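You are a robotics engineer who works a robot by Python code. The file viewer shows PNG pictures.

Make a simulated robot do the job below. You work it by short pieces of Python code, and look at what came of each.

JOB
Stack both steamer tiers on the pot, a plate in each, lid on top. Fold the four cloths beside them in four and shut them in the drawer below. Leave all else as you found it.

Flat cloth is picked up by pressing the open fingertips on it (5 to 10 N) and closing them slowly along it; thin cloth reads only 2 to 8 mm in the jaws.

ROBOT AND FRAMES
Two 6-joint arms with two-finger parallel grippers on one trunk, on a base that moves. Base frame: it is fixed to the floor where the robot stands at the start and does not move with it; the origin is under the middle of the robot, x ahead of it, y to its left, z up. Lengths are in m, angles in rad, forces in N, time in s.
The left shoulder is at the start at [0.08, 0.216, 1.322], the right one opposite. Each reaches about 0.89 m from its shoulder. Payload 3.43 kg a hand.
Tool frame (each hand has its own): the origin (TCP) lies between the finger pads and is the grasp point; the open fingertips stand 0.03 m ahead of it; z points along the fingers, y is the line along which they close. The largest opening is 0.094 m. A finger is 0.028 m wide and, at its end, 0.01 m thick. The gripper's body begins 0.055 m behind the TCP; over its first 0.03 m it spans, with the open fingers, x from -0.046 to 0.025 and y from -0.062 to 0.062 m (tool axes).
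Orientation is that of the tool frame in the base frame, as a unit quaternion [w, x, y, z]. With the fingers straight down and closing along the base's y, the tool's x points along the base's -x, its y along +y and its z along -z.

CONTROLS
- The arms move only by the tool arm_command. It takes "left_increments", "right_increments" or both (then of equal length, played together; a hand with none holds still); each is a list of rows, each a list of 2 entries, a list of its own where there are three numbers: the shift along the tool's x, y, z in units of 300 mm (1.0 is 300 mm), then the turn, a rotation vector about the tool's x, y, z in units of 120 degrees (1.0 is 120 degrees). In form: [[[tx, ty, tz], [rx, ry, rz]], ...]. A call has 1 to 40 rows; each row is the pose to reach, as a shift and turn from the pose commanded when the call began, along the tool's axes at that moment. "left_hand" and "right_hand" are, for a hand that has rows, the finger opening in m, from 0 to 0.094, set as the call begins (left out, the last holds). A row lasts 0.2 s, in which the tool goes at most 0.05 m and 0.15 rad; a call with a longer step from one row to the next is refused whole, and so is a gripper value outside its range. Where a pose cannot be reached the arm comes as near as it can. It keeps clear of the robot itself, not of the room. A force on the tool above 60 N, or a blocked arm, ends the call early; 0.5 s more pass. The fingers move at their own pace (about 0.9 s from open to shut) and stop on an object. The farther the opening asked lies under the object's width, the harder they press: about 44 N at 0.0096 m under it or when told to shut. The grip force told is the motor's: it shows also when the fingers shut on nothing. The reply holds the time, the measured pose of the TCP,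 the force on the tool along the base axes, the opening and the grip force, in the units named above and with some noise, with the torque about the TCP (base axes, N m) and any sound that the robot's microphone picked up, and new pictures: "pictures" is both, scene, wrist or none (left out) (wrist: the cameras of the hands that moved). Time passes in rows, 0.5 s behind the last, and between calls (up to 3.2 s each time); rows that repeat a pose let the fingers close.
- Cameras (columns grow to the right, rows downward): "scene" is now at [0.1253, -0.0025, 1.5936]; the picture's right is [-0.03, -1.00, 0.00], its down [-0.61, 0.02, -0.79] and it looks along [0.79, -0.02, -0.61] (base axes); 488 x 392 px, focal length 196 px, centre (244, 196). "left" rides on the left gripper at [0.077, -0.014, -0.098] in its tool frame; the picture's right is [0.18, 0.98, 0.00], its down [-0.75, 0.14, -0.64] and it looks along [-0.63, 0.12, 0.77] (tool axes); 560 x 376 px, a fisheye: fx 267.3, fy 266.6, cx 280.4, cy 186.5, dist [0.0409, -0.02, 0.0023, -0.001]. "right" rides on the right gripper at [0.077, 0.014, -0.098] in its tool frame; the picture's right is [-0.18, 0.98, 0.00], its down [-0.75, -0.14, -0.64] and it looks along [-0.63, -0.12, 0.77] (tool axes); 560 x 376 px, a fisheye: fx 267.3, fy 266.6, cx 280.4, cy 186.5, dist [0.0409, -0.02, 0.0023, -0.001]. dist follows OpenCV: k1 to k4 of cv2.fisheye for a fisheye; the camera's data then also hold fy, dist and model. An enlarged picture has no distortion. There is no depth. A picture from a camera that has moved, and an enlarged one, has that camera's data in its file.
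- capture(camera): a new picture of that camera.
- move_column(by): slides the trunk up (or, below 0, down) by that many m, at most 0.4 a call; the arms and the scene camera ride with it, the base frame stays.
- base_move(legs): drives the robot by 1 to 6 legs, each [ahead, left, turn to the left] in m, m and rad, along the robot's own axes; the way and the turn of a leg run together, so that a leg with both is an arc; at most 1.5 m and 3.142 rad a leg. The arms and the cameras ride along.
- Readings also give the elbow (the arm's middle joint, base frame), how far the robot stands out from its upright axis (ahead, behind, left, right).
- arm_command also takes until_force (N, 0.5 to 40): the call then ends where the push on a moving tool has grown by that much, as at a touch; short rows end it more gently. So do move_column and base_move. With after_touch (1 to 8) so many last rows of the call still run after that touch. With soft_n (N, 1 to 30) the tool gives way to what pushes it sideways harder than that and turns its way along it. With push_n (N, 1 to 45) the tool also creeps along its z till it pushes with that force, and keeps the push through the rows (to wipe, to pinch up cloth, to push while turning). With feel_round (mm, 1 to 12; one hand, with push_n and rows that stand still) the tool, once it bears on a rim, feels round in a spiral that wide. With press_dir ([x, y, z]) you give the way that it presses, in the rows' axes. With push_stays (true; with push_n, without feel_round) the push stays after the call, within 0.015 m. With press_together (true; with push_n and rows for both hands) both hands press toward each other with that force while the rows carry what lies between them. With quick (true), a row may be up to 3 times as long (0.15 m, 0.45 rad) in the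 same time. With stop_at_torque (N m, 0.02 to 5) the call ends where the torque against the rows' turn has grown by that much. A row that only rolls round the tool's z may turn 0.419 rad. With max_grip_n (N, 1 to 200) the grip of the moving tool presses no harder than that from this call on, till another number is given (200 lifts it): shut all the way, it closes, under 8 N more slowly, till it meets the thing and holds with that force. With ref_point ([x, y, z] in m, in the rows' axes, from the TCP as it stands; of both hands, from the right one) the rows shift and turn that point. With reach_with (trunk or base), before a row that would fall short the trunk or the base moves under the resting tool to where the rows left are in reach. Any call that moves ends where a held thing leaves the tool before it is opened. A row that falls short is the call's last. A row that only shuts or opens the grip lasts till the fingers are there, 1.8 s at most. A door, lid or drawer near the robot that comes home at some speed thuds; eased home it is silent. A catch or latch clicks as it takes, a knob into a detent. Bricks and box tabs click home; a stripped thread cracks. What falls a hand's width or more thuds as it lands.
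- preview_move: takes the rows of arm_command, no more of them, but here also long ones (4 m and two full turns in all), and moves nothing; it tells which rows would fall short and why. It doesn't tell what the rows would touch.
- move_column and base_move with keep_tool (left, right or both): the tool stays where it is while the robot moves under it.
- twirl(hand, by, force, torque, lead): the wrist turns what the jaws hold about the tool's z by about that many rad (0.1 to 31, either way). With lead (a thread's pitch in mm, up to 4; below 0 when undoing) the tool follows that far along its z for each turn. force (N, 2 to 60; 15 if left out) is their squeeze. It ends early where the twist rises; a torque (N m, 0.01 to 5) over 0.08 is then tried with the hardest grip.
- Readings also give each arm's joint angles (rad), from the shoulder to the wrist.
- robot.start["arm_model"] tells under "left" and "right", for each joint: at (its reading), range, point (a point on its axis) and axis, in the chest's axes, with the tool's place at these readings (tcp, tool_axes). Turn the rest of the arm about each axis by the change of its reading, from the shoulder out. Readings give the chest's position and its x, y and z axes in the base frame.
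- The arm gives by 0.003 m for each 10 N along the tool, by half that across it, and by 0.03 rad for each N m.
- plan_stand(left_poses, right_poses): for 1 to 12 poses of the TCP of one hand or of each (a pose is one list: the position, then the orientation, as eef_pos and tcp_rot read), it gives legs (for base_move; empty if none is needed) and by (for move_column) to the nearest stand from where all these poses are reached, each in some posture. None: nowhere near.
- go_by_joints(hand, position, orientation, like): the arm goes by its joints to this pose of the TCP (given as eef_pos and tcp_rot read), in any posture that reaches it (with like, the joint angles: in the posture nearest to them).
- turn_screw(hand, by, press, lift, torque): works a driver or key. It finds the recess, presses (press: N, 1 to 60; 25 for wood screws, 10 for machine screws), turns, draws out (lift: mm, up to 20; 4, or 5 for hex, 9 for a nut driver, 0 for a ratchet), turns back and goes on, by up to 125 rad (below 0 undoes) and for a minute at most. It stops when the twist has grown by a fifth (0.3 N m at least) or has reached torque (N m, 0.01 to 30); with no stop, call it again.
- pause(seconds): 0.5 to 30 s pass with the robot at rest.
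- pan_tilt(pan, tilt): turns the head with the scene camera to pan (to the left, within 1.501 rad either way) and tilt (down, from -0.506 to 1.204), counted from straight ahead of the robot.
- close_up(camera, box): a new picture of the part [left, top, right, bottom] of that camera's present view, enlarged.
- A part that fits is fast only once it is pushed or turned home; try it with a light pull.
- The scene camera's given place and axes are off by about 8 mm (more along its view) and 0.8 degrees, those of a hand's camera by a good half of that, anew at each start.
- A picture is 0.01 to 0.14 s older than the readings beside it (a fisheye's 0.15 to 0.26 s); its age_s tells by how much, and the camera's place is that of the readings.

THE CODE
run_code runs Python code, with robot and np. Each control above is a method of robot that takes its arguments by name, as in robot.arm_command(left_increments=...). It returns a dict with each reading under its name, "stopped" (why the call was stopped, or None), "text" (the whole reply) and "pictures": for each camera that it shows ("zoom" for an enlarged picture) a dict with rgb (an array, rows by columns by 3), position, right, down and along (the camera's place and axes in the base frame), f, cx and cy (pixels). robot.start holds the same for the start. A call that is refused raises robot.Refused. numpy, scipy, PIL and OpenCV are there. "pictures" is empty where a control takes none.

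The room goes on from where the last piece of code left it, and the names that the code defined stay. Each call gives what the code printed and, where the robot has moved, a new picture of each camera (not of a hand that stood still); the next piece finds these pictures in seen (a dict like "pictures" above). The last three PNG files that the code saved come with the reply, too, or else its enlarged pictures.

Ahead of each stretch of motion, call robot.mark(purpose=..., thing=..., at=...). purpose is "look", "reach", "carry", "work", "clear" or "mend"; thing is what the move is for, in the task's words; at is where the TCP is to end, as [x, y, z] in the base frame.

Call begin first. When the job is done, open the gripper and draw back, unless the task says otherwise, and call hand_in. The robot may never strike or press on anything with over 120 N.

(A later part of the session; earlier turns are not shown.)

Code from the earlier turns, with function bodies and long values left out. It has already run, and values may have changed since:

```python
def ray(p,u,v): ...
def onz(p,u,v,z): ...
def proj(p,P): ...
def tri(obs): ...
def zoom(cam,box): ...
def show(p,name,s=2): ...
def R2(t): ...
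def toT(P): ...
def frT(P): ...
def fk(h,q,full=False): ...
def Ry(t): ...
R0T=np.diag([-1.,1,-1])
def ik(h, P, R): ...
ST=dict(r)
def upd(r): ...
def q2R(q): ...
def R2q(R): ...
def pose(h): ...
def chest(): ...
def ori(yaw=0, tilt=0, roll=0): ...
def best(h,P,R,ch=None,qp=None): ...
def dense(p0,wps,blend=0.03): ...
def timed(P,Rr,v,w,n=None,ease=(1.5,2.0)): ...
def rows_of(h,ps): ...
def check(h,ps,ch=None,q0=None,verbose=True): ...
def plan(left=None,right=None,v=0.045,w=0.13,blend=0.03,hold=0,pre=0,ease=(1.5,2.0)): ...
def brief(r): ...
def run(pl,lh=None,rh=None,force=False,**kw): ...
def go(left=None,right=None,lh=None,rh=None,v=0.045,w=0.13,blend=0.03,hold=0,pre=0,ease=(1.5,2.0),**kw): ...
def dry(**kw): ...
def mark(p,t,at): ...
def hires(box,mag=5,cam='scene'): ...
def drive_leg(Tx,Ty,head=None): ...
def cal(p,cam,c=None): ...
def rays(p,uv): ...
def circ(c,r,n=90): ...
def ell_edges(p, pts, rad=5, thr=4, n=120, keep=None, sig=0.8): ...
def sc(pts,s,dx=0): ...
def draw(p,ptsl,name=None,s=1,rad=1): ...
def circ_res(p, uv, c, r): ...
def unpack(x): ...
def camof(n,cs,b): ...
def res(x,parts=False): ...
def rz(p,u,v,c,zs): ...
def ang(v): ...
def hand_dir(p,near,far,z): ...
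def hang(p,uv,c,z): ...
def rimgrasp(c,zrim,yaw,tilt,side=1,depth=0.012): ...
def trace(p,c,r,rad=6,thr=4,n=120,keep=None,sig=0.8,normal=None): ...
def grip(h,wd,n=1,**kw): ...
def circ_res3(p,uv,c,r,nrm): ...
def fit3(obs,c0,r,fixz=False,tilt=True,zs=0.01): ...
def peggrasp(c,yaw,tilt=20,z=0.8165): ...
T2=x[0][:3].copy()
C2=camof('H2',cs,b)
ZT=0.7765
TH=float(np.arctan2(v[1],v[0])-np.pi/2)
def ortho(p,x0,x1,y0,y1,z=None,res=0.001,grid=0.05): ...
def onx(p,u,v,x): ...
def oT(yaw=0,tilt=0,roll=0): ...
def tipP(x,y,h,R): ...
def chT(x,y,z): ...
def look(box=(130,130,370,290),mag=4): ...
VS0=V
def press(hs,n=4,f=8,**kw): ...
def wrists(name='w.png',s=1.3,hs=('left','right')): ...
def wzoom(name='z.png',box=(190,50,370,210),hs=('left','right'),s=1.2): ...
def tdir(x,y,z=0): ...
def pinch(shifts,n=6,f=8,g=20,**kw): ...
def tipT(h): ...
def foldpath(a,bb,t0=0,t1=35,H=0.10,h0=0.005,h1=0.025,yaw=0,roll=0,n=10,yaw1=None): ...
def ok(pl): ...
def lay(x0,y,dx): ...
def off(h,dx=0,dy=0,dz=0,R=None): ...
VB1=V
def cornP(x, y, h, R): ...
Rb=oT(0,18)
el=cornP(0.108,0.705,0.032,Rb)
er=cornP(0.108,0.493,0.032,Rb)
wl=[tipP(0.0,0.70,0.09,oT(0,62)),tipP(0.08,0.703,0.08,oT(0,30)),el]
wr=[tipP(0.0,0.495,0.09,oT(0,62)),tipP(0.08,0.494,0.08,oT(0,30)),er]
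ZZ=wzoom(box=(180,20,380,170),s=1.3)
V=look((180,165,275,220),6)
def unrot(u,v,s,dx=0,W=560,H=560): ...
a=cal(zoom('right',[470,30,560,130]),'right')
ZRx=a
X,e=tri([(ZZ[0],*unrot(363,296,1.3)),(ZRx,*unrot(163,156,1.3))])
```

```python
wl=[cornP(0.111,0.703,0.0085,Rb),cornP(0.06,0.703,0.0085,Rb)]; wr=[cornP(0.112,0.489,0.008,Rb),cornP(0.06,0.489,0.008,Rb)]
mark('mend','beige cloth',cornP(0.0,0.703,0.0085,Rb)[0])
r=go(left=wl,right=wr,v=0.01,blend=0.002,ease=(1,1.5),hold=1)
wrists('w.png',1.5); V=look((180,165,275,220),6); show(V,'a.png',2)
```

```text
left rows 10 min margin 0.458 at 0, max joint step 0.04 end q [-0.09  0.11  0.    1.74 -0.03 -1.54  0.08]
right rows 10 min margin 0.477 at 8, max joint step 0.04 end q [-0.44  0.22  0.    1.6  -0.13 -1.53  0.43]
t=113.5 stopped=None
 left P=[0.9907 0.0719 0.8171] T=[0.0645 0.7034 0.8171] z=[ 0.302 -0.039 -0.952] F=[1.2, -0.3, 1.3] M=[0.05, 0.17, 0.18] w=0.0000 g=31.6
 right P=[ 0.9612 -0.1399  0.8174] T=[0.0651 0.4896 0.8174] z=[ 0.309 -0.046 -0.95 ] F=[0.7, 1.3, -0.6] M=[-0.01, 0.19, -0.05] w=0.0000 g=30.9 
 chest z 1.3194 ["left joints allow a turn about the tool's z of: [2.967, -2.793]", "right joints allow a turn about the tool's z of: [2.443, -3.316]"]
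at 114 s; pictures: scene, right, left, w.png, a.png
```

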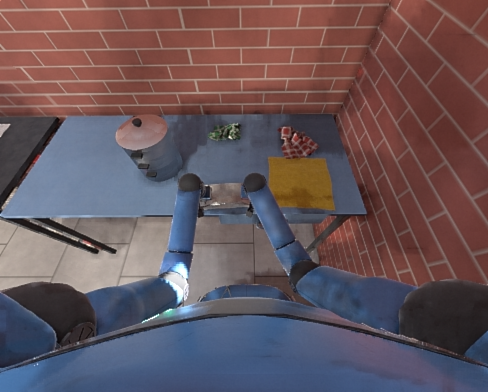

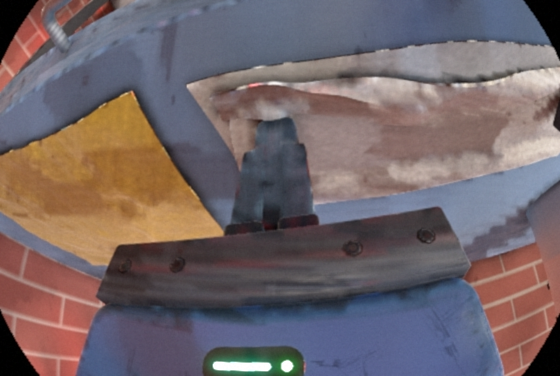

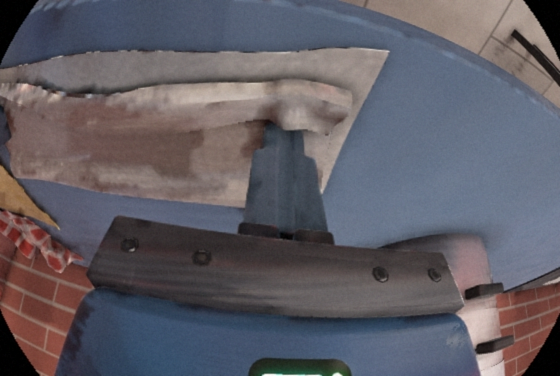

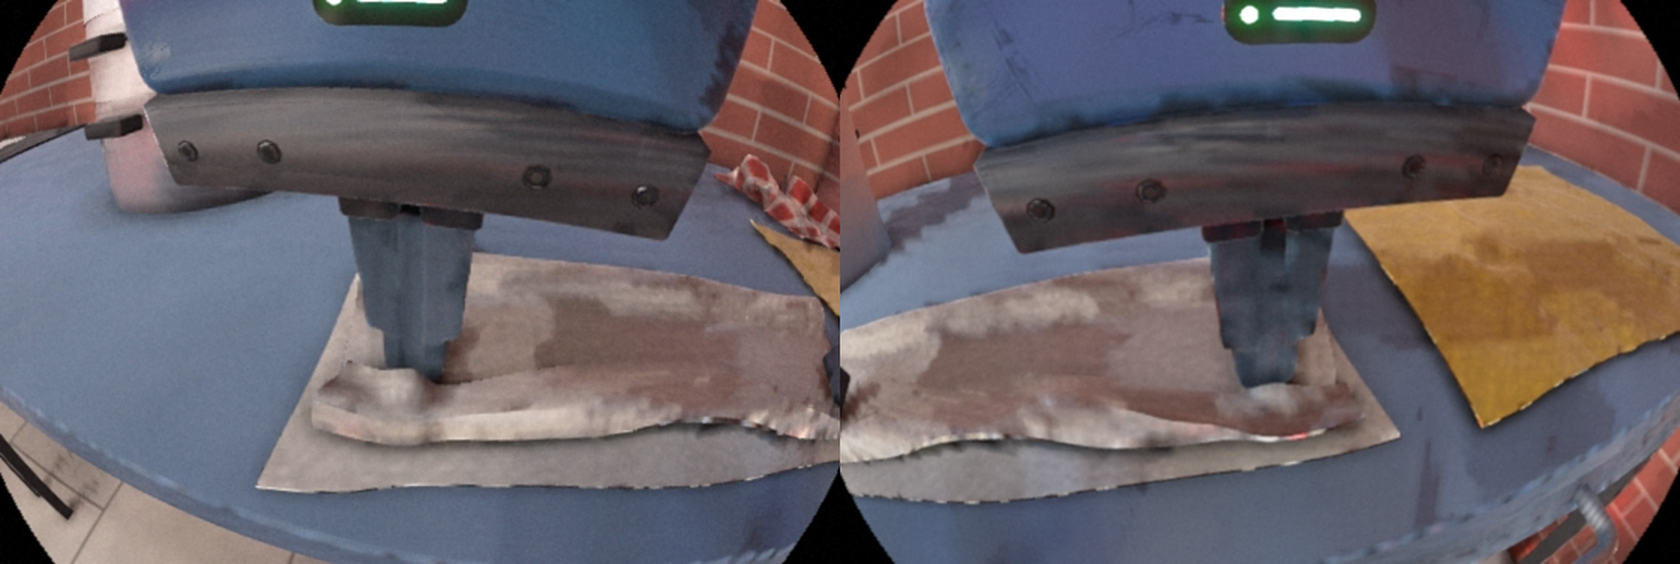

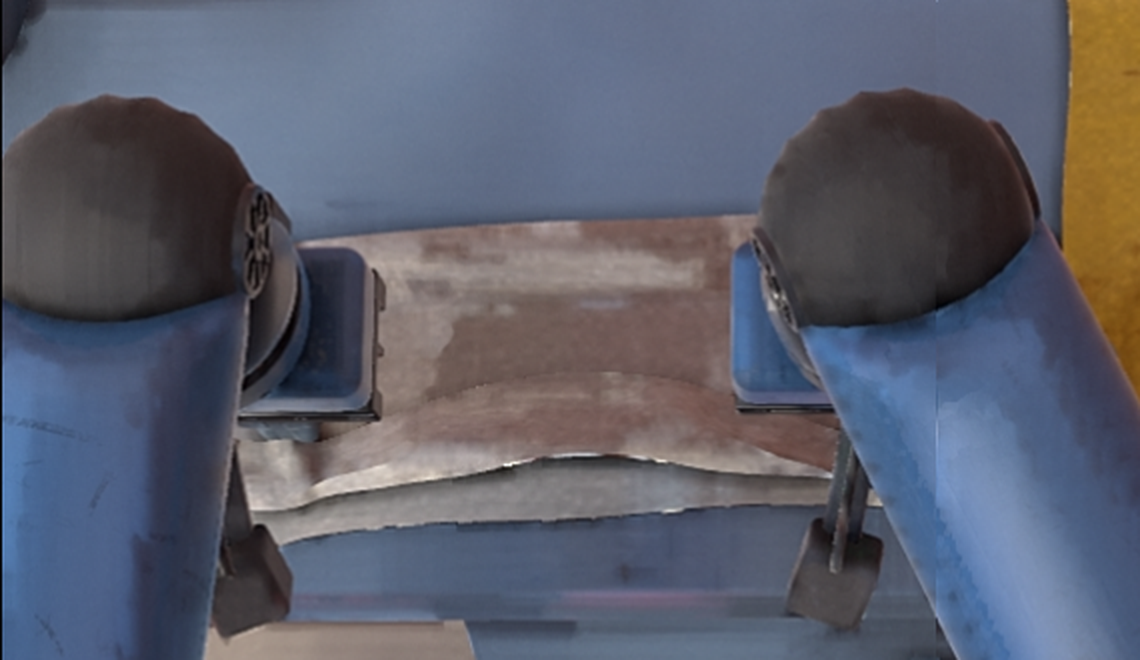

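```python
wl=[cornP(0.0,0.712,0.009,Rb),cornP(-0.025,0.713,0.02,Rb)]; wr=[cornP(0.005,0.481,0.0085,Rb),cornP(-0.02,0.48,0.02,Rb)]
r=go(left=wl,right=wr,v=0.012,blend=0.004,ease=(1,1.5),hold=0)
wrists('w.png',1.5); V=look((180,165,275,225),6); show(V,'a.png',2)
```

```text
left rows 9 min margin 0.410 at 8, max joint step 0.04 end q [-0.08 -0.12  0.    2.03 -0.02 -1.6   0.07]
right rows 9 min margin 0.380 at 8, max joint step 0.04 end q [-0.51  0.02  0.    1.89 -0.15 -1.63  0.49]
t=115.8 stopped=None
 left P=[0.9075 0.093  0.8294] T=[-0.0208  0.7126  0.8294] z=[ 0.304 -0.049 -0.952] F=[1.1, 0.8, 1.3] M=[0.05, 0.13, -0.12] w=0.0000 g=31.4
 right P=[ 0.8789 -0.1381  0.8295] T=[-0.0166  0.4798  0.8295] z=[ 0.31  -0.047 -0.95 ] F=[0.4, -0.8, -0.7] M=[0.28, 0.04, -0.2] w=0.0000 g=30.9 
 chest z 1.3194 ["left joints allow a turn about the tool's z of: [2.967, -2.793]", "right joints allow a turn about the tool's z of: [2.443, -3.491]"]
at 116 s; pictures: scene, right, left, w.png, a.png
```

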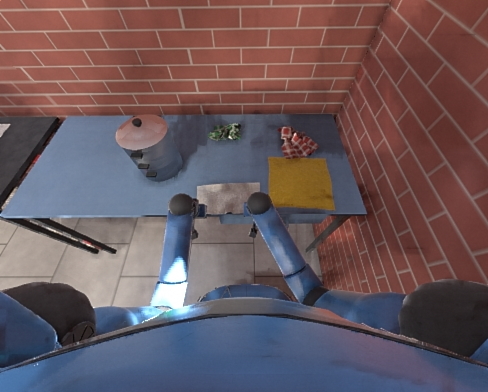

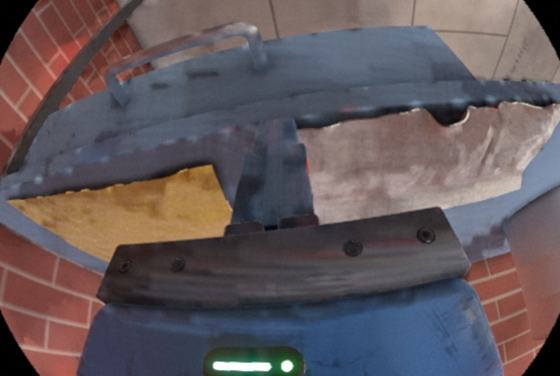

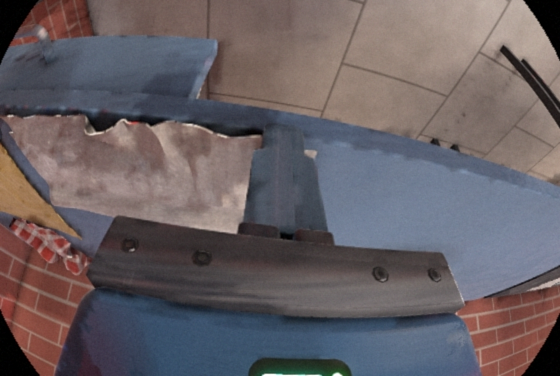

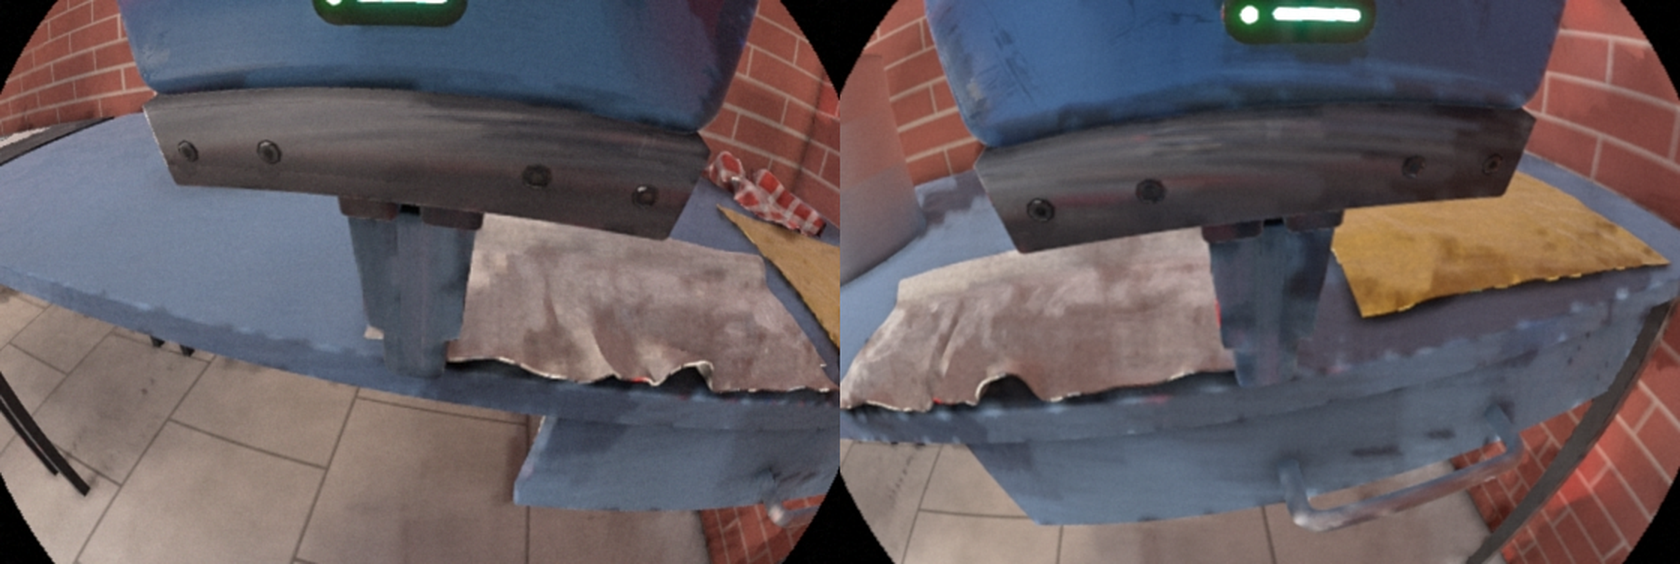

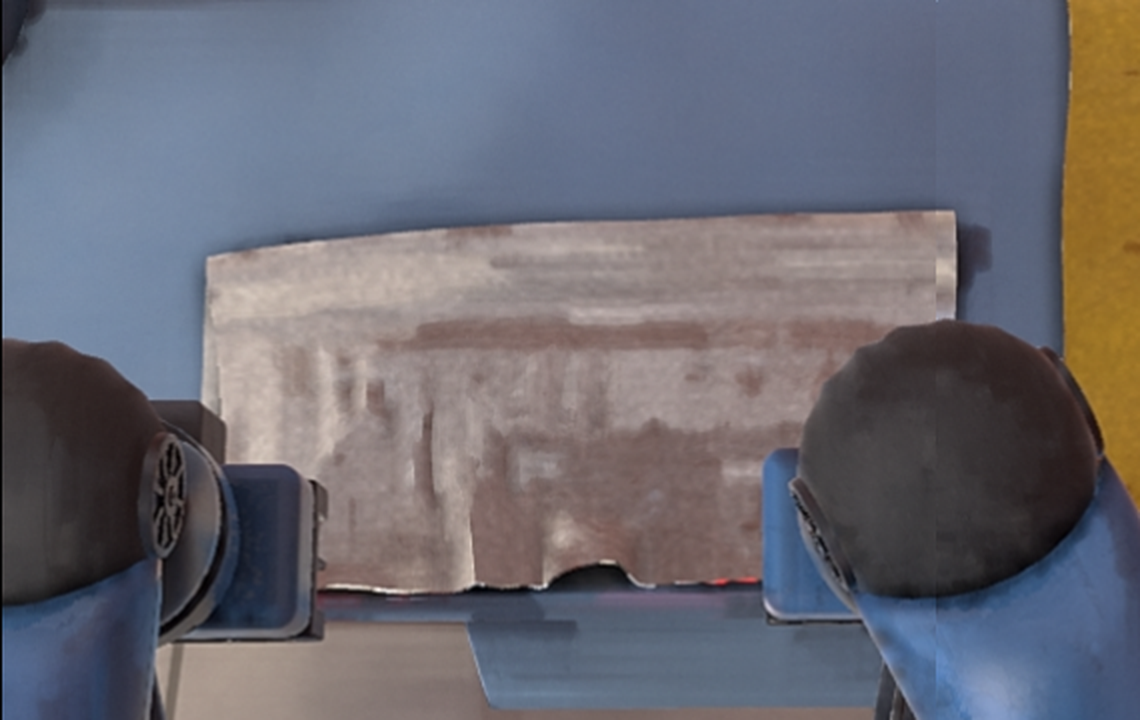

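```python
def Rx(t): return np.array([[1,0,0],[0,np.cos(t),-np.sin(t)],[0,np.sin(t),np.cos(t)]])
def oL(yaw=0,tilt=0,lean=0):
    # yaw: turn of the hand about the vertical (0: camera toward robot, +90: camera to the right, -90: camera to the left)
    # tilt: wrist leans toward -x (table frame); lean: wrist leans toward +y
    return R2(TH)@Rx(-np.radians(lean))@Ry(-np.radians(tilt))@R2(np.radians(yaw))@R0T
def spheres(h,P,R,q,ch):
    _,_,pts=fk(h,q,True); C,Rc=ch; pts=[Rc@p+C for p in pts]; S,El,W=pts[1],pts[3],pts[5]
    o=[(*(S+(El-S)*t),0.058) for t in np.linspace(0,1,7)]+[(*(El+(W-El)*t),0.047) for t in np.linspace(0.15,1,8)]
    loc=[(0,0,-0.165,.042),(0,0,-0.135,.04),(-0.03,0,-0.12,.025),(0.077,-0.014 if h=='left' else 0.014,-0.098,.026),(0.045,0,-0.115,0.015)]+[(-0.008,y,z,.03) for y in(-.035,0,.035) for z in(-0.08,-0.105)]+[(0,0,-0.035,.022),(0,0,0,.016)]
    o+=[(*(P+R@np.array(l[:3])),l[3]) for l in loc]
    return np.array(o)
STK=toT(T2)[:2]
def envgap(S):
    X=toT(S[:,:3]); r=S[:,3]
    d=np.linalg.norm(X[:,:2]-STK,axis=1)-0.103; dz=X[:,2]-1.035
    stack=np.where(dz>0,np.hypot(np.maximum(d,0),dz),d)-r
    wall=X[:,1]+0.04-r; back=0.66-X[:,0]-r
    tb=np.hypot(np.maximum(-0.005-X[:,0],0),np.maximum(X[:,2]-0.78,0))-r
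    return min(stack.min(),wall.min(),back.min(),tb[:-2].min())
def bodygap(S,ch):
    X=(S[3:,:3]-ch[0])@ch[1]; r=S[3:,3]
    d=np.hypot(np.maximum(np.abs(X[:,0]-0.0)-0.10,0),np.maximum(np.abs(X[:,1])-0.10,0))
    return (d-r).min()
def evalseq(seq,ch,q0=None,verbose=False):
    # seq: list of dicts hand->pose
    qs={h:(np.array([0,0.3,0,1.5,0,-1.5,0.]) if q0 is None else q0[h]) for h in('left','right')}; rec=[]
    for d in seq:
        S={};m=9;eg=9;bg=9
        for h,(P,R) in d.items():
            s=[a for a in ik(h,ch[1].T@(P-ch[0]),ch[1].T@R) if abs(a[0][0])<1.9 and a[0][5]<0.0]
            if not s: m=-1; continue
            q,mm=max(s,key=lambda a:a[1]); m=min(m,mm); S[h]=spheres(h,P,R,q,ch); eg=min(eg,envgap(S[h])); bg=min(bg,bodygap(S[h],ch)); qs[h]=q
        ag=9
        if len(S)==2: ag=(np.linalg.norm(S['left'][:,None,:3]-S['right'][None,:,:3],axis=2)-S['left'][:,None,3]-S['right'][None,:,3]).min()
        rec.append((m,ag,eg,bg))
        if verbose: print(np.round([m,ag,eg,bg],3),{h:np.round(qs[h],2).tolist() for h in d})
    return np.min(rec,0)
def search(seq,xs,ys,zs,top=6):
    out=[]
    for x in xs:
        for y in ys:
            for z in zs:
                e=evalseq(seq,chT(x,y,z)); out.append((min(e[0]/5,e[1],e[2]+0.02,e[3]),round(x,3),round(y,3),round(z,3),np.round(e,3)))
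    out.sort(key=lambda a:-a[0])
    for o in out[:top]: print(o[1:])
    return out
print('now',evalseq([{'left':pose('left'),'right':pose('right')}],chest(),verbose=True))
print('known body contact',evalseq([{'right':tipP(0.07,0.496,0.07,oT(0,42))}],chT(-0.304,0.451,1.319),verbose=True))
print('known free',evalseq([{'right':tipP(0.056,0.493,0.025,oT(0,35))}],chT(-0.304,0.451,1.319),verbose=True))
def laypath(L=0.13,drag=0.04,h1=0.016,n=6):
    # (sideways distance, tip height, fraction) from hanging free to lying
    pts=[(0.0,L+0.02,0),(0.03,L+0.002,0.15)]
    for a in np.linspace(0,1,n+1)[1:]:
        pts.append((0.03+(L+drag-0.03)*np.sin(a*np.pi/2)**1.0*0.6+(L+drag-0.03)*0.4*a,h1+(L-h1)*(0.6*np.cos(a*np.pi/2)+0.4*(1-a)),0.15+0.85*a))
    return pts
print(np.round(laypath(),3))
def yseq(tf,tn,lean=28,y0=0.0):
    s=[{'left':tipP(0.275,0.260,0.005,oL(0,tf)),'right':tipP(0.05,0.275,0.005,oL(0,tn))}]
    for d,h,f in laypath()[::2]+laypath()[-1:]:
        s.append({'left':tipP(0.275,0.255+d,h,oL(0,tf,lean*f)),'right':tipP(0.05,0.255+d,h,oL(0,tn,lean*f))})
    return s
for tf,tn in[(0,0),(15,0),(20,10),(20,20)]:
    print(tf,tn); _=search(yseq(tf,tn),[-0.22,-0.26,-0.30,-0.34],[0.38,0.42,0.46,0.5],[1.33,1.37,1.41,1.45],3)
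```

```text
[0.382 0.103 0.101 0.038] {'left': [-0.07, -0.12, 0.0, 2.03, -0.02, -1.6, 0.07], 'right': [-0.52, 0.01, 0.0, 1.89, -0.16, -1.62, 0.48]}
now [0.3822 0.1031 0.1011 0.0383]
[ 0.49   9.     0.103 -0.01 ] {'right': [-1.09, -0.15, 0.0, 2.05, -0.63, -1.52, 0.99]}
known body contact [ 0.4902  9.      0.1033 -0.0104]
[ 0.513  9.     0.086 -0.007] {'right': [-1.06, -0.16, 0.0, 1.97, -0.52, -1.49, 1.01]}
known free [ 0.5129  9.      0.0856 -0.0071]
[[0.    0.15  0.   ]
 [0.03  0.132 0.15 ]
 [0.061 0.12  0.292]
 [0.091 0.106 0.433]
 [0.117 0.087 0.575]
 [0.14  0.065 0.717]
 [0.158 0.041 0.858]
 [0.17  0.016 1.   ]]
0 0
(-0.22, 0.42, 1.41, array([-0.034, -0.024,  0.063, -0.007]))
(-0.22, 0.42, 1.37, array([-0.16 , -0.037,  0.063, -0.007]))
(-0.22, 0.38, 1.41, array([-0.048, -0.042,  0.063, -0.022]))
15 0
(-0.22, 0.5, 1.37, array([-0.153, -0.021,  0.062,  0.003]))
(-0.22, 0.46, 1.41, array([-0.007, -0.032,  0.062,  0.   ]))
(-0.22, 0.42, 1.45, array([ 0.09 , -0.035,  0.062, -0.005]))
20 10
(-0.22, 0.5, 1.37, array([-0.026, -0.007,  0.06 , -0.003]))
(-0.22, 0.46, 1.41, array([ 0.078, -0.019,  0.06 , -0.008]))
(-0.22, 0.46, 1.37, array([-0.031, -0.022,  0.06 , -0.007]))
20 20
(-0.26, 0.46, 1.37, array([-0.002, -0.009,  0.06 , -0.008]))
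(-0.26, 0.42, 1.41, array([ 0.122, -0.016,  0.06 , -0.013]))
(-0.3, 0.46, 1.33, array([-0.017, -0.017,  0.06 ,  0.   ]))
at 116 s; pictures: none, as the robot has not moved
```

```python
VV=look((190,170,310,250),6); show(VV,'a.png',1.6)
X1,e1=tri([(VS0,562,678),(C2,820+466/2.5,400+275/2.5)]); X2,e2=tri([(VS0,724,677),(C2,820+775/2.5,400+305/2.5)])
print('bar ends',toT(X1),toT(X2),e1,e2)
X3,e3=tri([(VS0,368,643),(C2,858,501)]); X4,e4=tri([(VS0,912,641),(C2,1276,540)]); print('front bottom',toT(X3),toT(X4),e3,e4)
def chH(x,y,z,hd): return (frT([x,y,z]),R2(TH+np.radians(hd)))
def drawgap(x,y,D=0.30):
    return np.hypot(max(-D-0.045-x,0,x),max(0.145-y,0,y-0.645))
def search2(seq,xs,ys,zs,hds,top=5,D=0.30):
    out=[]
    for x in xs:
        for y in ys:
            if D and drawgap(x,y,D)<0.14: continue
            for z in zs:
                for hd in hds:
                    e=evalseq(seq,chH(x,y,z,hd)); out.append((min(e[0]/5,e[1],e[2]+0.02,e[3]+0.012),round(x,3),round(y,3),round(z,3),hd,np.round(e,3)))
    out.sort(key=lambda a:-a[0])
    for o in out[:top]: print(o[1:])
    return out
for name,far,near,Rf,Rn in[('Rfar sym','right','left',oL(180,-8),oL(0,18)),('Lfar sym','left','right',oL(-180,-8),oL(0,18)),('Rfar asym','right','left',oL(0,0),oL(0,35)),('Lfar asym','left','right',oL(0,0),oL(0,35))]:
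    seq=[{far:tipP(0.125,0.6,h,Rf),near:tipP(0.03,0.6,h,Rn)} for h in(0.006,0.14)]
    print(name); _=search2(seq,[-0.3,-0.37,-0.44,-0.5],[0.45,0.55,0.65,0.75,0.85],[1.36,1.40,1.44,1.48],[-45,-30,-15,0,15,30],3)
```

```text
bar ends [-0.0382  0.467   0.7029] [-0.0387  0.3305  0.7032] [0.0001485118829261414, 0.00014851188292627966] [0.001981499369064192, 0.0019814993690642838]
front bottom [0.0043 0.644  0.6458] [0.0003 0.1516 0.6521] [0.000721095842692545, 0.0007210958426926616] [0.0033246814292061844, 0.0033246814292063297]
Rfar sym
(-0.5, 0.45, 1.4, 30, array([0.127, 0.012, 0.08 , 0.02 ]))
(-0.5, 0.45, 1.36, 30, array([0.027, 0.012, 0.08 , 0.02 ]))
(-0.5, 0.55, 1.36, 15, array([ 0.048, -0.009,  0.08 ,  0.022]))
Lfar sym
(-0.3, 0.85, 1.48, -30, array([0.256, 0.054, 0.08 , 0.04 ]))
(-0.37, 0.85, 1.44, -30, array([0.202, 0.054, 0.08 , 0.038]))
(-0.3, 0.85, 1.48, -45, array([0.18 , 0.054, 0.08 , 0.026]))
Rfar asym
(-0.5, 0.45, 1.4, 30, array([0.185, 0.027, 0.07 , 0.018]))
(-0.5, 0.45, 1.44, 30, array([0.129, 0.027, 0.07 , 0.018]))
(-0.5, 0.45, 1.36, 30, array([0.074, 0.024, 0.07 , 0.018]))
Lfar asym
(-0.3, 0.85, 1.4, -15, array([0.161, 0.027, 0.07 , 0.017]))
(-0.3, 0.85, 1.44, -30, array([0.18 , 0.027, 0.07 , 0.035]))
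(-0.3, 0.85, 1.44, -15, array([0.279, 0.027, 0.07 , 0.017]))
at 116 s; pictures: a.png
```

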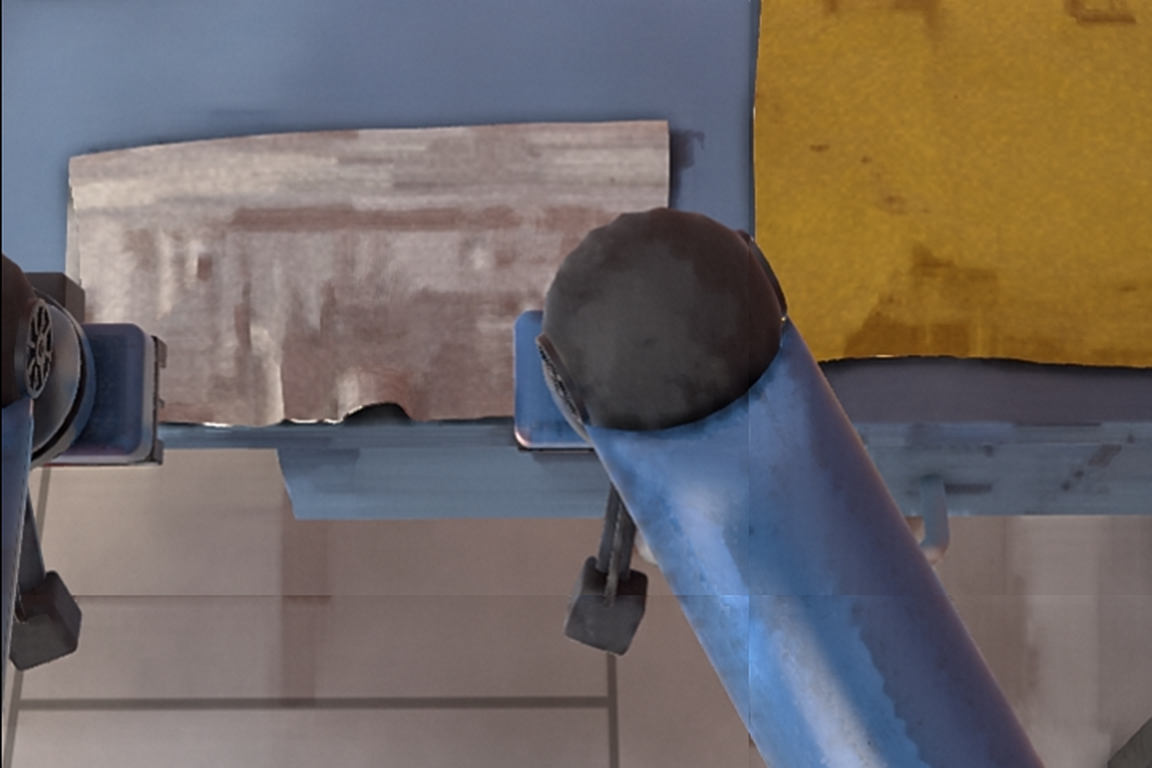

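```python
def pair(cx,cy,h,psi,half,vl=8,vr=18,tilt=0):
    # psi: direction (deg, table frame) from the right hand to the left hand; tilt: wrists lean toward psi+90 (left-hand-side normal)
    a=np.radians(psi); u=np.array([np.cos(a),np.sin(a)]); out={}
    for hd,s,v in(('left',1,vl),('right',-1,vr)):
        R=R2(TH+a)@Rx(-np.radians(tilt))@Ry(np.radians(s*v))@R2(-np.pi if s>0 else 0)@R0T
        p=np.array([cx,cy])+s*half*u; out[hd]=tipP(p[0],p[1],h,R)
    return out
ZF=0.657-ZT
seqT=[pair(0.08,0.6,h,0,0.048) for h in(0.006,0.15)]+[pair(0.0,0.57,0.15,45,0.048,10,15)]
seqT2=[pair(0.25,0.6,h,0,0.048) for h in(0.006,0.15)]
def seqD(c): return [pair(-0.03,c,0.15,90,0.048,12,12),pair(-0.03,c,ZF+0.15,90,0.048,12,12),pair(-0.14,c,ZF+0.09,90,0.048,12,12,12),pair(-0.19,c,ZF+0.018,90,0.048,12,12,20)]
_env=envgap
def envgap(S):
    X=toT(S[:,:3]); r=S[:,3]
    d=np.linalg.norm(X[:,:2]-STK,axis=1)-0.103; dz=X[:,2]-1.035
    stack=np.where(dz>0,np.hypot(np.maximum(d,0),dz),d)-r
    wall=X[:,1]+0.04-r; back=0.66-X[:,0]-r
    tb=np.hypot(np.maximum(-0.005-X[:,0],0),np.maximum(X[:,2]-0.78,0))-r
    return min(stack.min(),wall.min(),back.min(),tb[:-2].min())
XS=[-0.18,-0.24,-0.30,-0.36];YS=[0.80,0.85];HS=[-60,-45,-30]
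for nm,sq in[('T1+D.53',seqT+seqD(0.53)),('T1+T2+D.53',seqT+seqT2+seqD(0.53)),('D.37',seqD(0.37)[1:])]:
    print(nm); _=search2(sq,XS,YS,[1.25,1.30,1.35,1.40,1.44,1.48],HS,3)
pull=[{'right':(frT([x,0.42,0.703])-0.015*oL(90,35)[:,2],oL(90,35))} for x in(-0.038,-0.2,-0.36)]
print('pull'); _=search2(pull,XS,YS,[1.25,1.30,1.35,1.40,1.44],HS,5)
```

```text
T1+D.53
(-0.36, 0.8, 1.48, -60, array([ 0.087,  0.033,  0.08 , -0.012]))
(-0.36, 0.85, 1.44, -60, array([-0.002,  0.035,  0.08 , -0.001]))
(-0.36, 0.85, 1.44, -45, array([ 0.063,  0.048,  0.08 , -0.017]))
T1+T2+D.53
(-0.3, 0.85, 1.4, -45, array([-0.102,  0.032,  0.074, -0.033]))
(-0.3, 0.8, 1.44, -45, array([-0.011,  0.022,  0.074, -0.04 ]))
(-0.24, 0.85, 1.4, -60, array([-0.142,  0.019,  0.064, -0.033]))
D.37
(-0.36, 0.8, 1.3, -60, array([0.224, 0.019, 0.106, 0.005]))
(-0.36, 0.8, 1.25, -60, array([0.071, 0.015, 0.098, 0.006]))
(-0.36, 0.8, 1.35, -60, array([0.316, 0.029, 0.106, 0.001]))
pull
(-0.3, 0.85, 1.44, -30, array([0.121, 9.   , 0.032, 0.016]))
(-0.24, 0.85, 1.25, -60, array([0.11 , 9.   , 0.032, 0.02 ]))
(-0.3, 0.85, 1.35, -60, array([0.108, 9.   , 0.032, 0.028]))
(-0.36, 0.8, 1.44, -60, array([0.1  , 9.   , 0.032, 0.036]))
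(-0.18, 0.8, 1.4, -60, array([0.097, 9.   , 0.032, 0.02 ]))
at 116 s; pictures: none, as the robot has not moved
```

```python
seqB=[pair(0.08,0.6,h,0,0.048) for h in(0.006,0.15)]+[pair(0.13,0.62,0.155,45,0.048,10,15),pair(0.19,0.66,0.15,90,0.048,12,12),pair(0.09,0.66,0.10,90,0.048,12,12,12),pair(0.025,0.66,0.018,90,0.048,12,12,22)]
def yseq2(tf,tn,dirn,lean=22,y0=0.268,hw=0.112):
    s=[{'left':tipP(0.275,0.260,0.005,oL(0,tf)),'right':tipP(0.05,0.275,0.005,oL(0,tn))}]
    for d,h,f in laypath()[::2]+laypath()[-1:]:
        s.append({'left':tipP(0.275,y0+dirn*d,h,oL(0,tf,dirn*lean*f)),'right':tipP(0.05,y0+dirn*d,h,oL(0,tn,dirn*lean*f))})
    return s
XS=[-0.22,-0.27,-0.32,-0.37];YS=[0.42,0.5,0.58,0.66,0.74];HS=[-45,-35,-25,-15];ZS=[1.38,1.42,1.46]
print('beige'); oB=search2(seqB,XS,YS,ZS,HS,5,D=0)
res_={}
for tf,tn,dn,y0 in[(10,0,1,0.25),(20,10,1,0.25),(20,10,-1,0.29),(20,10,1,0.12)]:
    print('yellow',tf,tn,dn,y0); res_[tf,tn,dn,y0]=search2(yseq2(tf,tn,dn,y0=y0),XS,YS,ZS,HS,3,D=0)
```

```text
beige
(-0.37, 0.74, 1.46, -15, array([0.187, 0.034, 0.028, 0.041]))
(-0.32, 0.74, 1.46, -15, array([0.13 , 0.044, 0.028, 0.032]))
(-0.37, 0.74, 1.46, -25, array([0.12 , 0.034, 0.028, 0.027]))
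(-0.27, 0.74, 1.46, -15, array([0.093, 0.05 , 0.028, 0.011]))
(-0.32, 0.74, 1.46, -25, array([0.081, 0.042, 0.028, 0.026]))
yellow 10 0 1 0.25
(-0.27, 0.58, 1.42, -35, array([ 0.013,  0.007,  0.071, -0.009]))
(-0.22, 0.5, 1.42, -15, array([-0.01 , -0.002,  0.071, -0.004]))
(-0.22, 0.58, 1.42, -35, array([-0.014,  0.019,  0.071, -0.002]))
yellow 20 10 1 0.25
(-0.27, 0.66, 1.38, -45, array([0.09 , 0.035, 0.068, 0.006]))
(-0.22, 0.66, 1.42, -45, array([0.166, 0.048, 0.068, 0.004]))
(-0.22, 0.66, 1.38, -45, array([0.044, 0.048, 0.068, 0.004]))
yellow 20 10 -1 0.29
(-0.22, 0.42, 1.42, -45, array([ 0.163,  0.027,  0.026, -0.004]))
(-0.22, 0.42, 1.38, -45, array([ 0.034,  0.021,  0.026, -0.001]))
(-0.22, 0.42, 1.38, -35, array([0.021, 0.025, 0.026, 0.008]))
yellow 20 10 1 0.12
(-0.22, 0.58, 1.46, -45, array([0.298, 0.06 , 0.068, 0.019]))
(-0.22, 0.58, 1.42, -45, array([0.178, 0.058, 0.068, 0.019]))
(-0.27, 0.5, 1.42, -25, array([0.15 , 0.035, 0.068, 0.022]))
at 116 s; pictures: none, as the robot has not moved
```

```python
seqB=[pair(0.086,0.6,h,0,0.042) for h in(0.009,0.15)]+[pair(0.13,0.62,0.155,45,0.042,10,16),pair(0.19,0.66,0.15,90,0.042,13,13),pair(0.09,0.66,0.10,90,0.042,13,13,12),pair(0.025,0.66,0.018,90,0.042,13,13,22)]
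print(evalseq(seqB,chH(-0.35,0.73,1.46,-18),verbose=True))
mark('reach','beige cloth',frT([0.13,0.77,0.97]))
r=upd(robot.move_column(by=0.14))
def drive(x,y,hd,**kw):
    r=upd(robot.base_move(legs=[drive_leg(x,y,TH+np.radians(hd))],**kw)); brief(r); print('stand',stand()); return r
def stand():
    x,y,t=ST['robot x, y, heading']; return np.r_[toT([x,y,0])[:2],np.degrees(t-TH)]
r=drive(-0.35,0.73,-18)
V=look((150,150,330,290),5); show(ortho(V,-0.06,0.22,0.38,0.80,z=ZT+0.008,res=0.0005,grid=0.02),'b.png',1)
```

```text
[0.539 0.043 0.083 0.037] {'left': [-0.39, 0.44, 0.0, 0.83, 0.09, -1.38, -2.46], 'right': [-0.62, -0.05, 0.0, 1.46, -0.1, -1.12, 0.34]}
[0.13  0.029 0.198 0.036] {'left': [-0.39, 0.36, 0.0, 1.41, 0.09, -1.88, -2.42], 'right': [-0.62, -0.07, 0.0, 1.93, -0.09, -1.56, 0.3]}
[0.153 0.043 0.086 0.039] {'left': [-0.22, 0.3, 0.0, 1.52, 0.18, -1.85, -1.78], 'right': [-0.43, 0.13, 0.0, 1.73, 0.17, -1.64, -0.64]}
[0.268 0.043 0.032 0.046] {'left': [-0.06, 0.21, 0.0, 1.62, 0.21, -1.74, -1.15], 'right': [-0.44, 0.53, 0.0, 1.13, 0.23, -1.63, -1.43]}
[0.562 0.043 0.122 0.035] {'left': [-0.24, -0.17, 0.0, 1.88, 0.09, -1.41, -1.04], 'right': [-0.48, 0.09, 0.0, 1.6, 0.19, -1.45, -1.43]}
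[0.799 0.043 0.081 0.043] {'left': [-0.5, -0.35, 0.0, 1.73, -0.14, -0.95, -0.74], 'right': [-0.54, -0.16, 0.0, 1.57, 0.16, -0.99, -1.45]}
[0.1305 0.0285 0.0318 0.0351]
t=120.3 stopped=None
 left P=[1.0724 0.137  0.9686] T=[0.1362 0.7794 0.9686] z=[ 0.279 -0.142 -0.95 ] F=[-0.8, 1.2, 1.7] M=[-0.11, -0.03, 0.0] w=0.0000 g=31.1
 right P=[ 0.9746 -0.075   0.969 ] T=[0.0692 0.5557 0.969 ] z=[ 0.274 -0.132 -0.953] F=[3.1, 2.2, 0.6] M=[-0.23, 0.36, -0.18] w=0.0000 g=31.1 
 chest z 1.4589 
stand [ -0.3497   0.73   -17.8125]
at 120 s; pictures: scene, right, left, b.png
```

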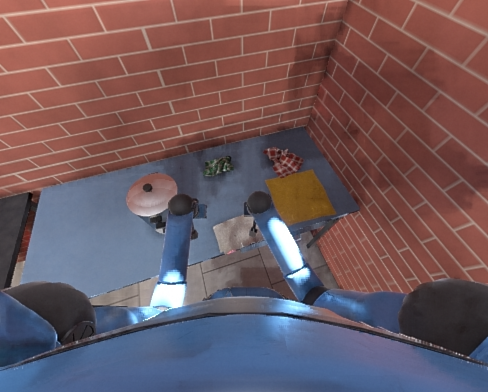

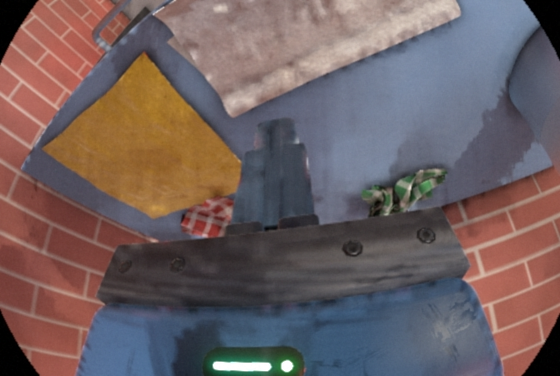

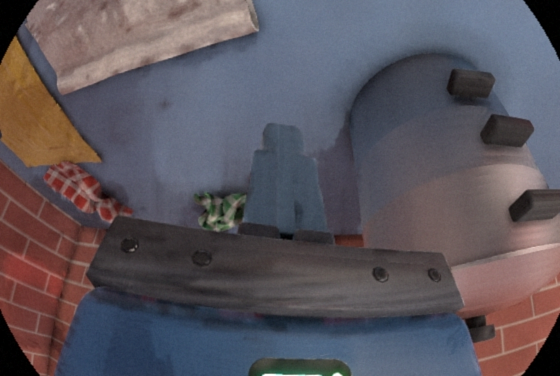

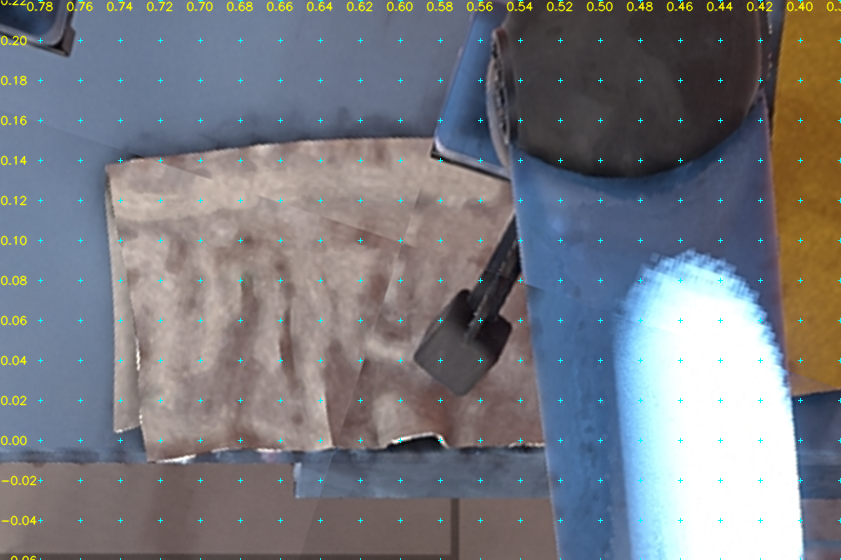

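```python
def chk(pl,verbose=False):
    n=max(len(v) for v in pl.values())
    seq=[{h:(pl[h][i] if h in pl else pose(h)) for h in('left','right')} for i in range(n)]
    e=evalseq(seq,chest(),verbose=verbose); print('joint margin, arm gap, room gap, body gap',np.round(e,3)); return pl
gL=tipP(0.128,0.601,0.0115,oL(-180,-8)); gR=tipP(0.044,0.597,0.013,oL(0,18))
wl=[tipP(0.18,0.70,0.14,oL(-55,8)),tipP(0.185,0.64,0.10,oL(-120,0)),tipP(0.14,0.605,0.045,oL(-176,-8)),gL]
wr=[tipP(0.02,0.57,0.12,oL(-10,20)),tipP(0.03,0.595,0.05,oL(0,20)),gR]
pl=ok(chk(plan(left=wl,right=wr,v=0.04,w=0.145,ease=(1.5,3))))
mark('reach','beige cloth',gL[0])
r=run(pl,lh=0.045,rh=0.045)
r=press(['left','right'],4,8)
print(tipT('left'),tipT('right'))
wrists('w.png',1.5)
```

```text
joint margin, arm gap, room gap, body gap [0.307 0.043 0.05  0.036]
left rows 23 min margin 0.307 at 5, max joint step 0.13 end q [-0.4   0.44  0.    0.85  0.09 -1.4  -2.46]
right rows 23 min margin 0.379 at 0, max joint step 0.04 end q [-0.6  -0.06  0.    1.5  -0.1  -1.13  0.32]
t=125.4 stopped=None
 left P=[ 1.0419 -0.0406  0.8182] T=[0.131  0.5992 0.8182] z=[-0.138  0.024 -0.99 ] F=[-1.4, -0.3, 2.1] M=[-0.02, -0.48, 0.03] w=0.0449 g=0.1
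 right P=[ 0.9445 -0.0309  0.8181] T=[0.0332 0.5951 0.8181] z=[ 0.31  -0.044 -0.95 ] F=[1.8, 0.6, 0.0] M=[-0.13, 0.34, 0.07] w=0.0445 g=0.1 
 chest z 1.4589 ["left joints allow a turn about the tool's z of: [0.524, -5.411]", "right joints allow a turn about the tool's z of: [2.618, -3.316]"]
t=126.4 stopped=None
 left P=[ 1.0409 -0.0403  0.8137] T=[0.13   0.5994 0.8137] z=[-0.137  0.021 -0.99 ] F=[-0.8, 0.4, 4.5] M=[-0.05, -0.25, -0.06] w=0.0447 g=0.1
 right P=[ 0.9465 -0.0308  0.8149] T=[0.0352 0.5955 0.8149] z=[ 0.31  -0.044 -0.95 ] F=[1.0, 0.6, 6.8] M=[-0.14, 0.5, 0.03] w=0.0445 g=0.0 
 chest z 1.4591 ["left joints allow a turn about the tool's z of: [0.524, -5.411]", "right joints allow a turn about the tool's z of: [2.618, -3.316]"]
[0.1258 0.5994 0.784 ] [0.0446 0.5955 0.7864]
at 126 s; pictures: scene, right, left, w.png
```

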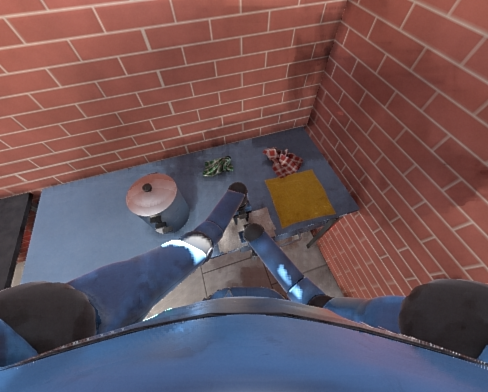

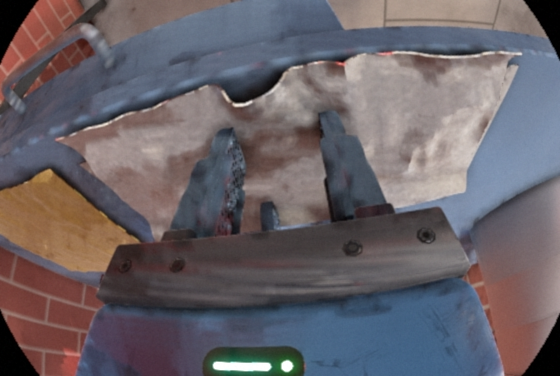

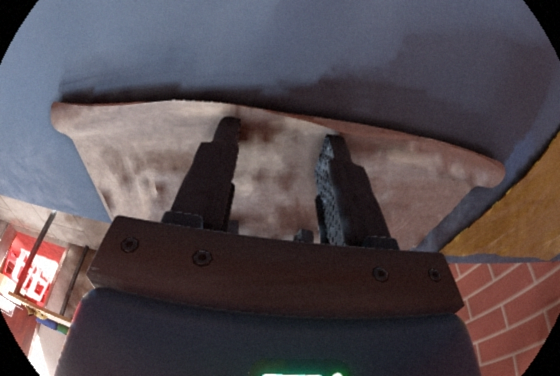

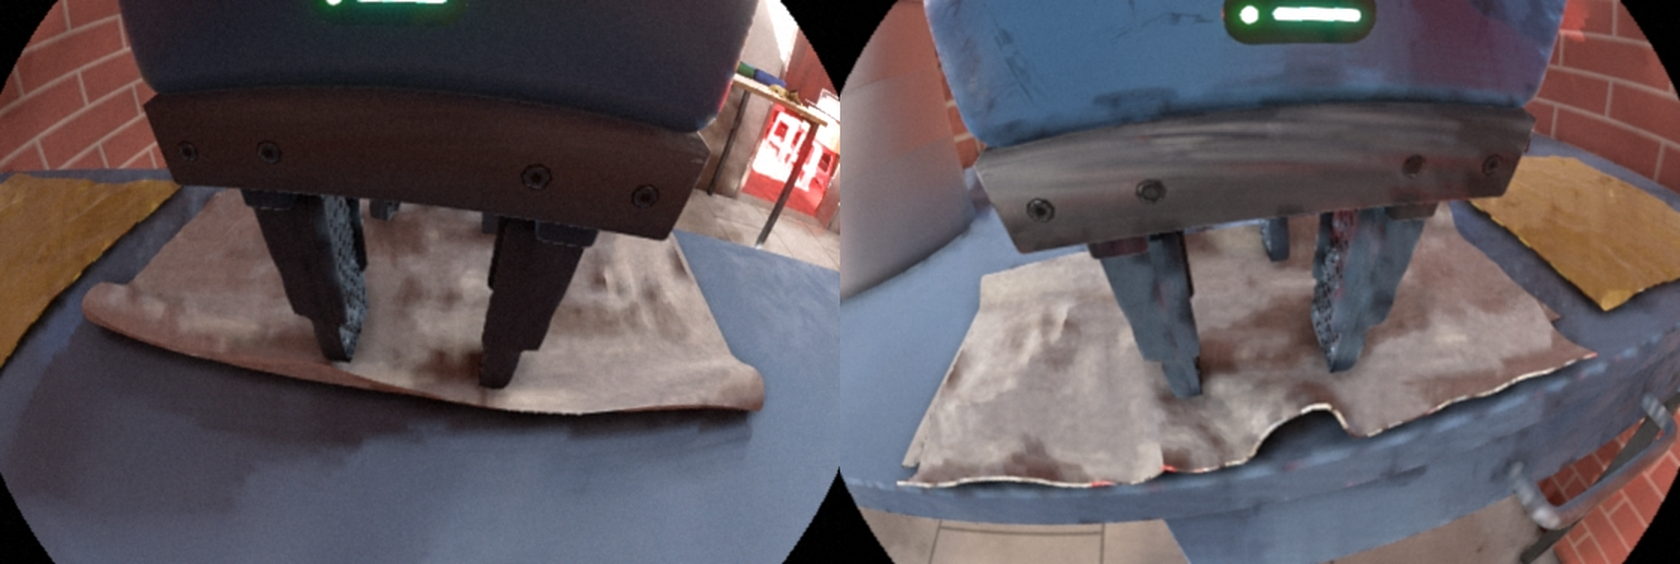

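```python
mark('work','beige cloth',pose('left')[0])
r=pinch({'left':(0,0),'right':(0,0)},f=9)
wrists('w.png',1.5); wzoom()
```

```text
t=130.2 stopped=None
 left P=[ 1.0406 -0.0408  0.8135] T=[0.1298 0.5988 0.8135] z=[-0.131  0.021 -0.991] F=[0.0, 1.0, 9.5] M=[-0.32, -0.26, -0.11] w=0.0023 g=22.4
 right P=[ 0.9479 -0.0306  0.8148] T=[0.0365 0.5959 0.8148] z=[ 0.312 -0.04  -0.949] F=[1.8, -0.1, 10.0] M=[0.29, 0.44, -0.04] w=0.0078 g=18.5 
 chest z 1.459 ["left joints allow a turn about the tool's z of: [0.524, -5.411]", "right joints allow a turn about the tool's z of: [2.618, -3.316]"]
at 130 s; pictures: scene, right, left, w.png, z.png
```

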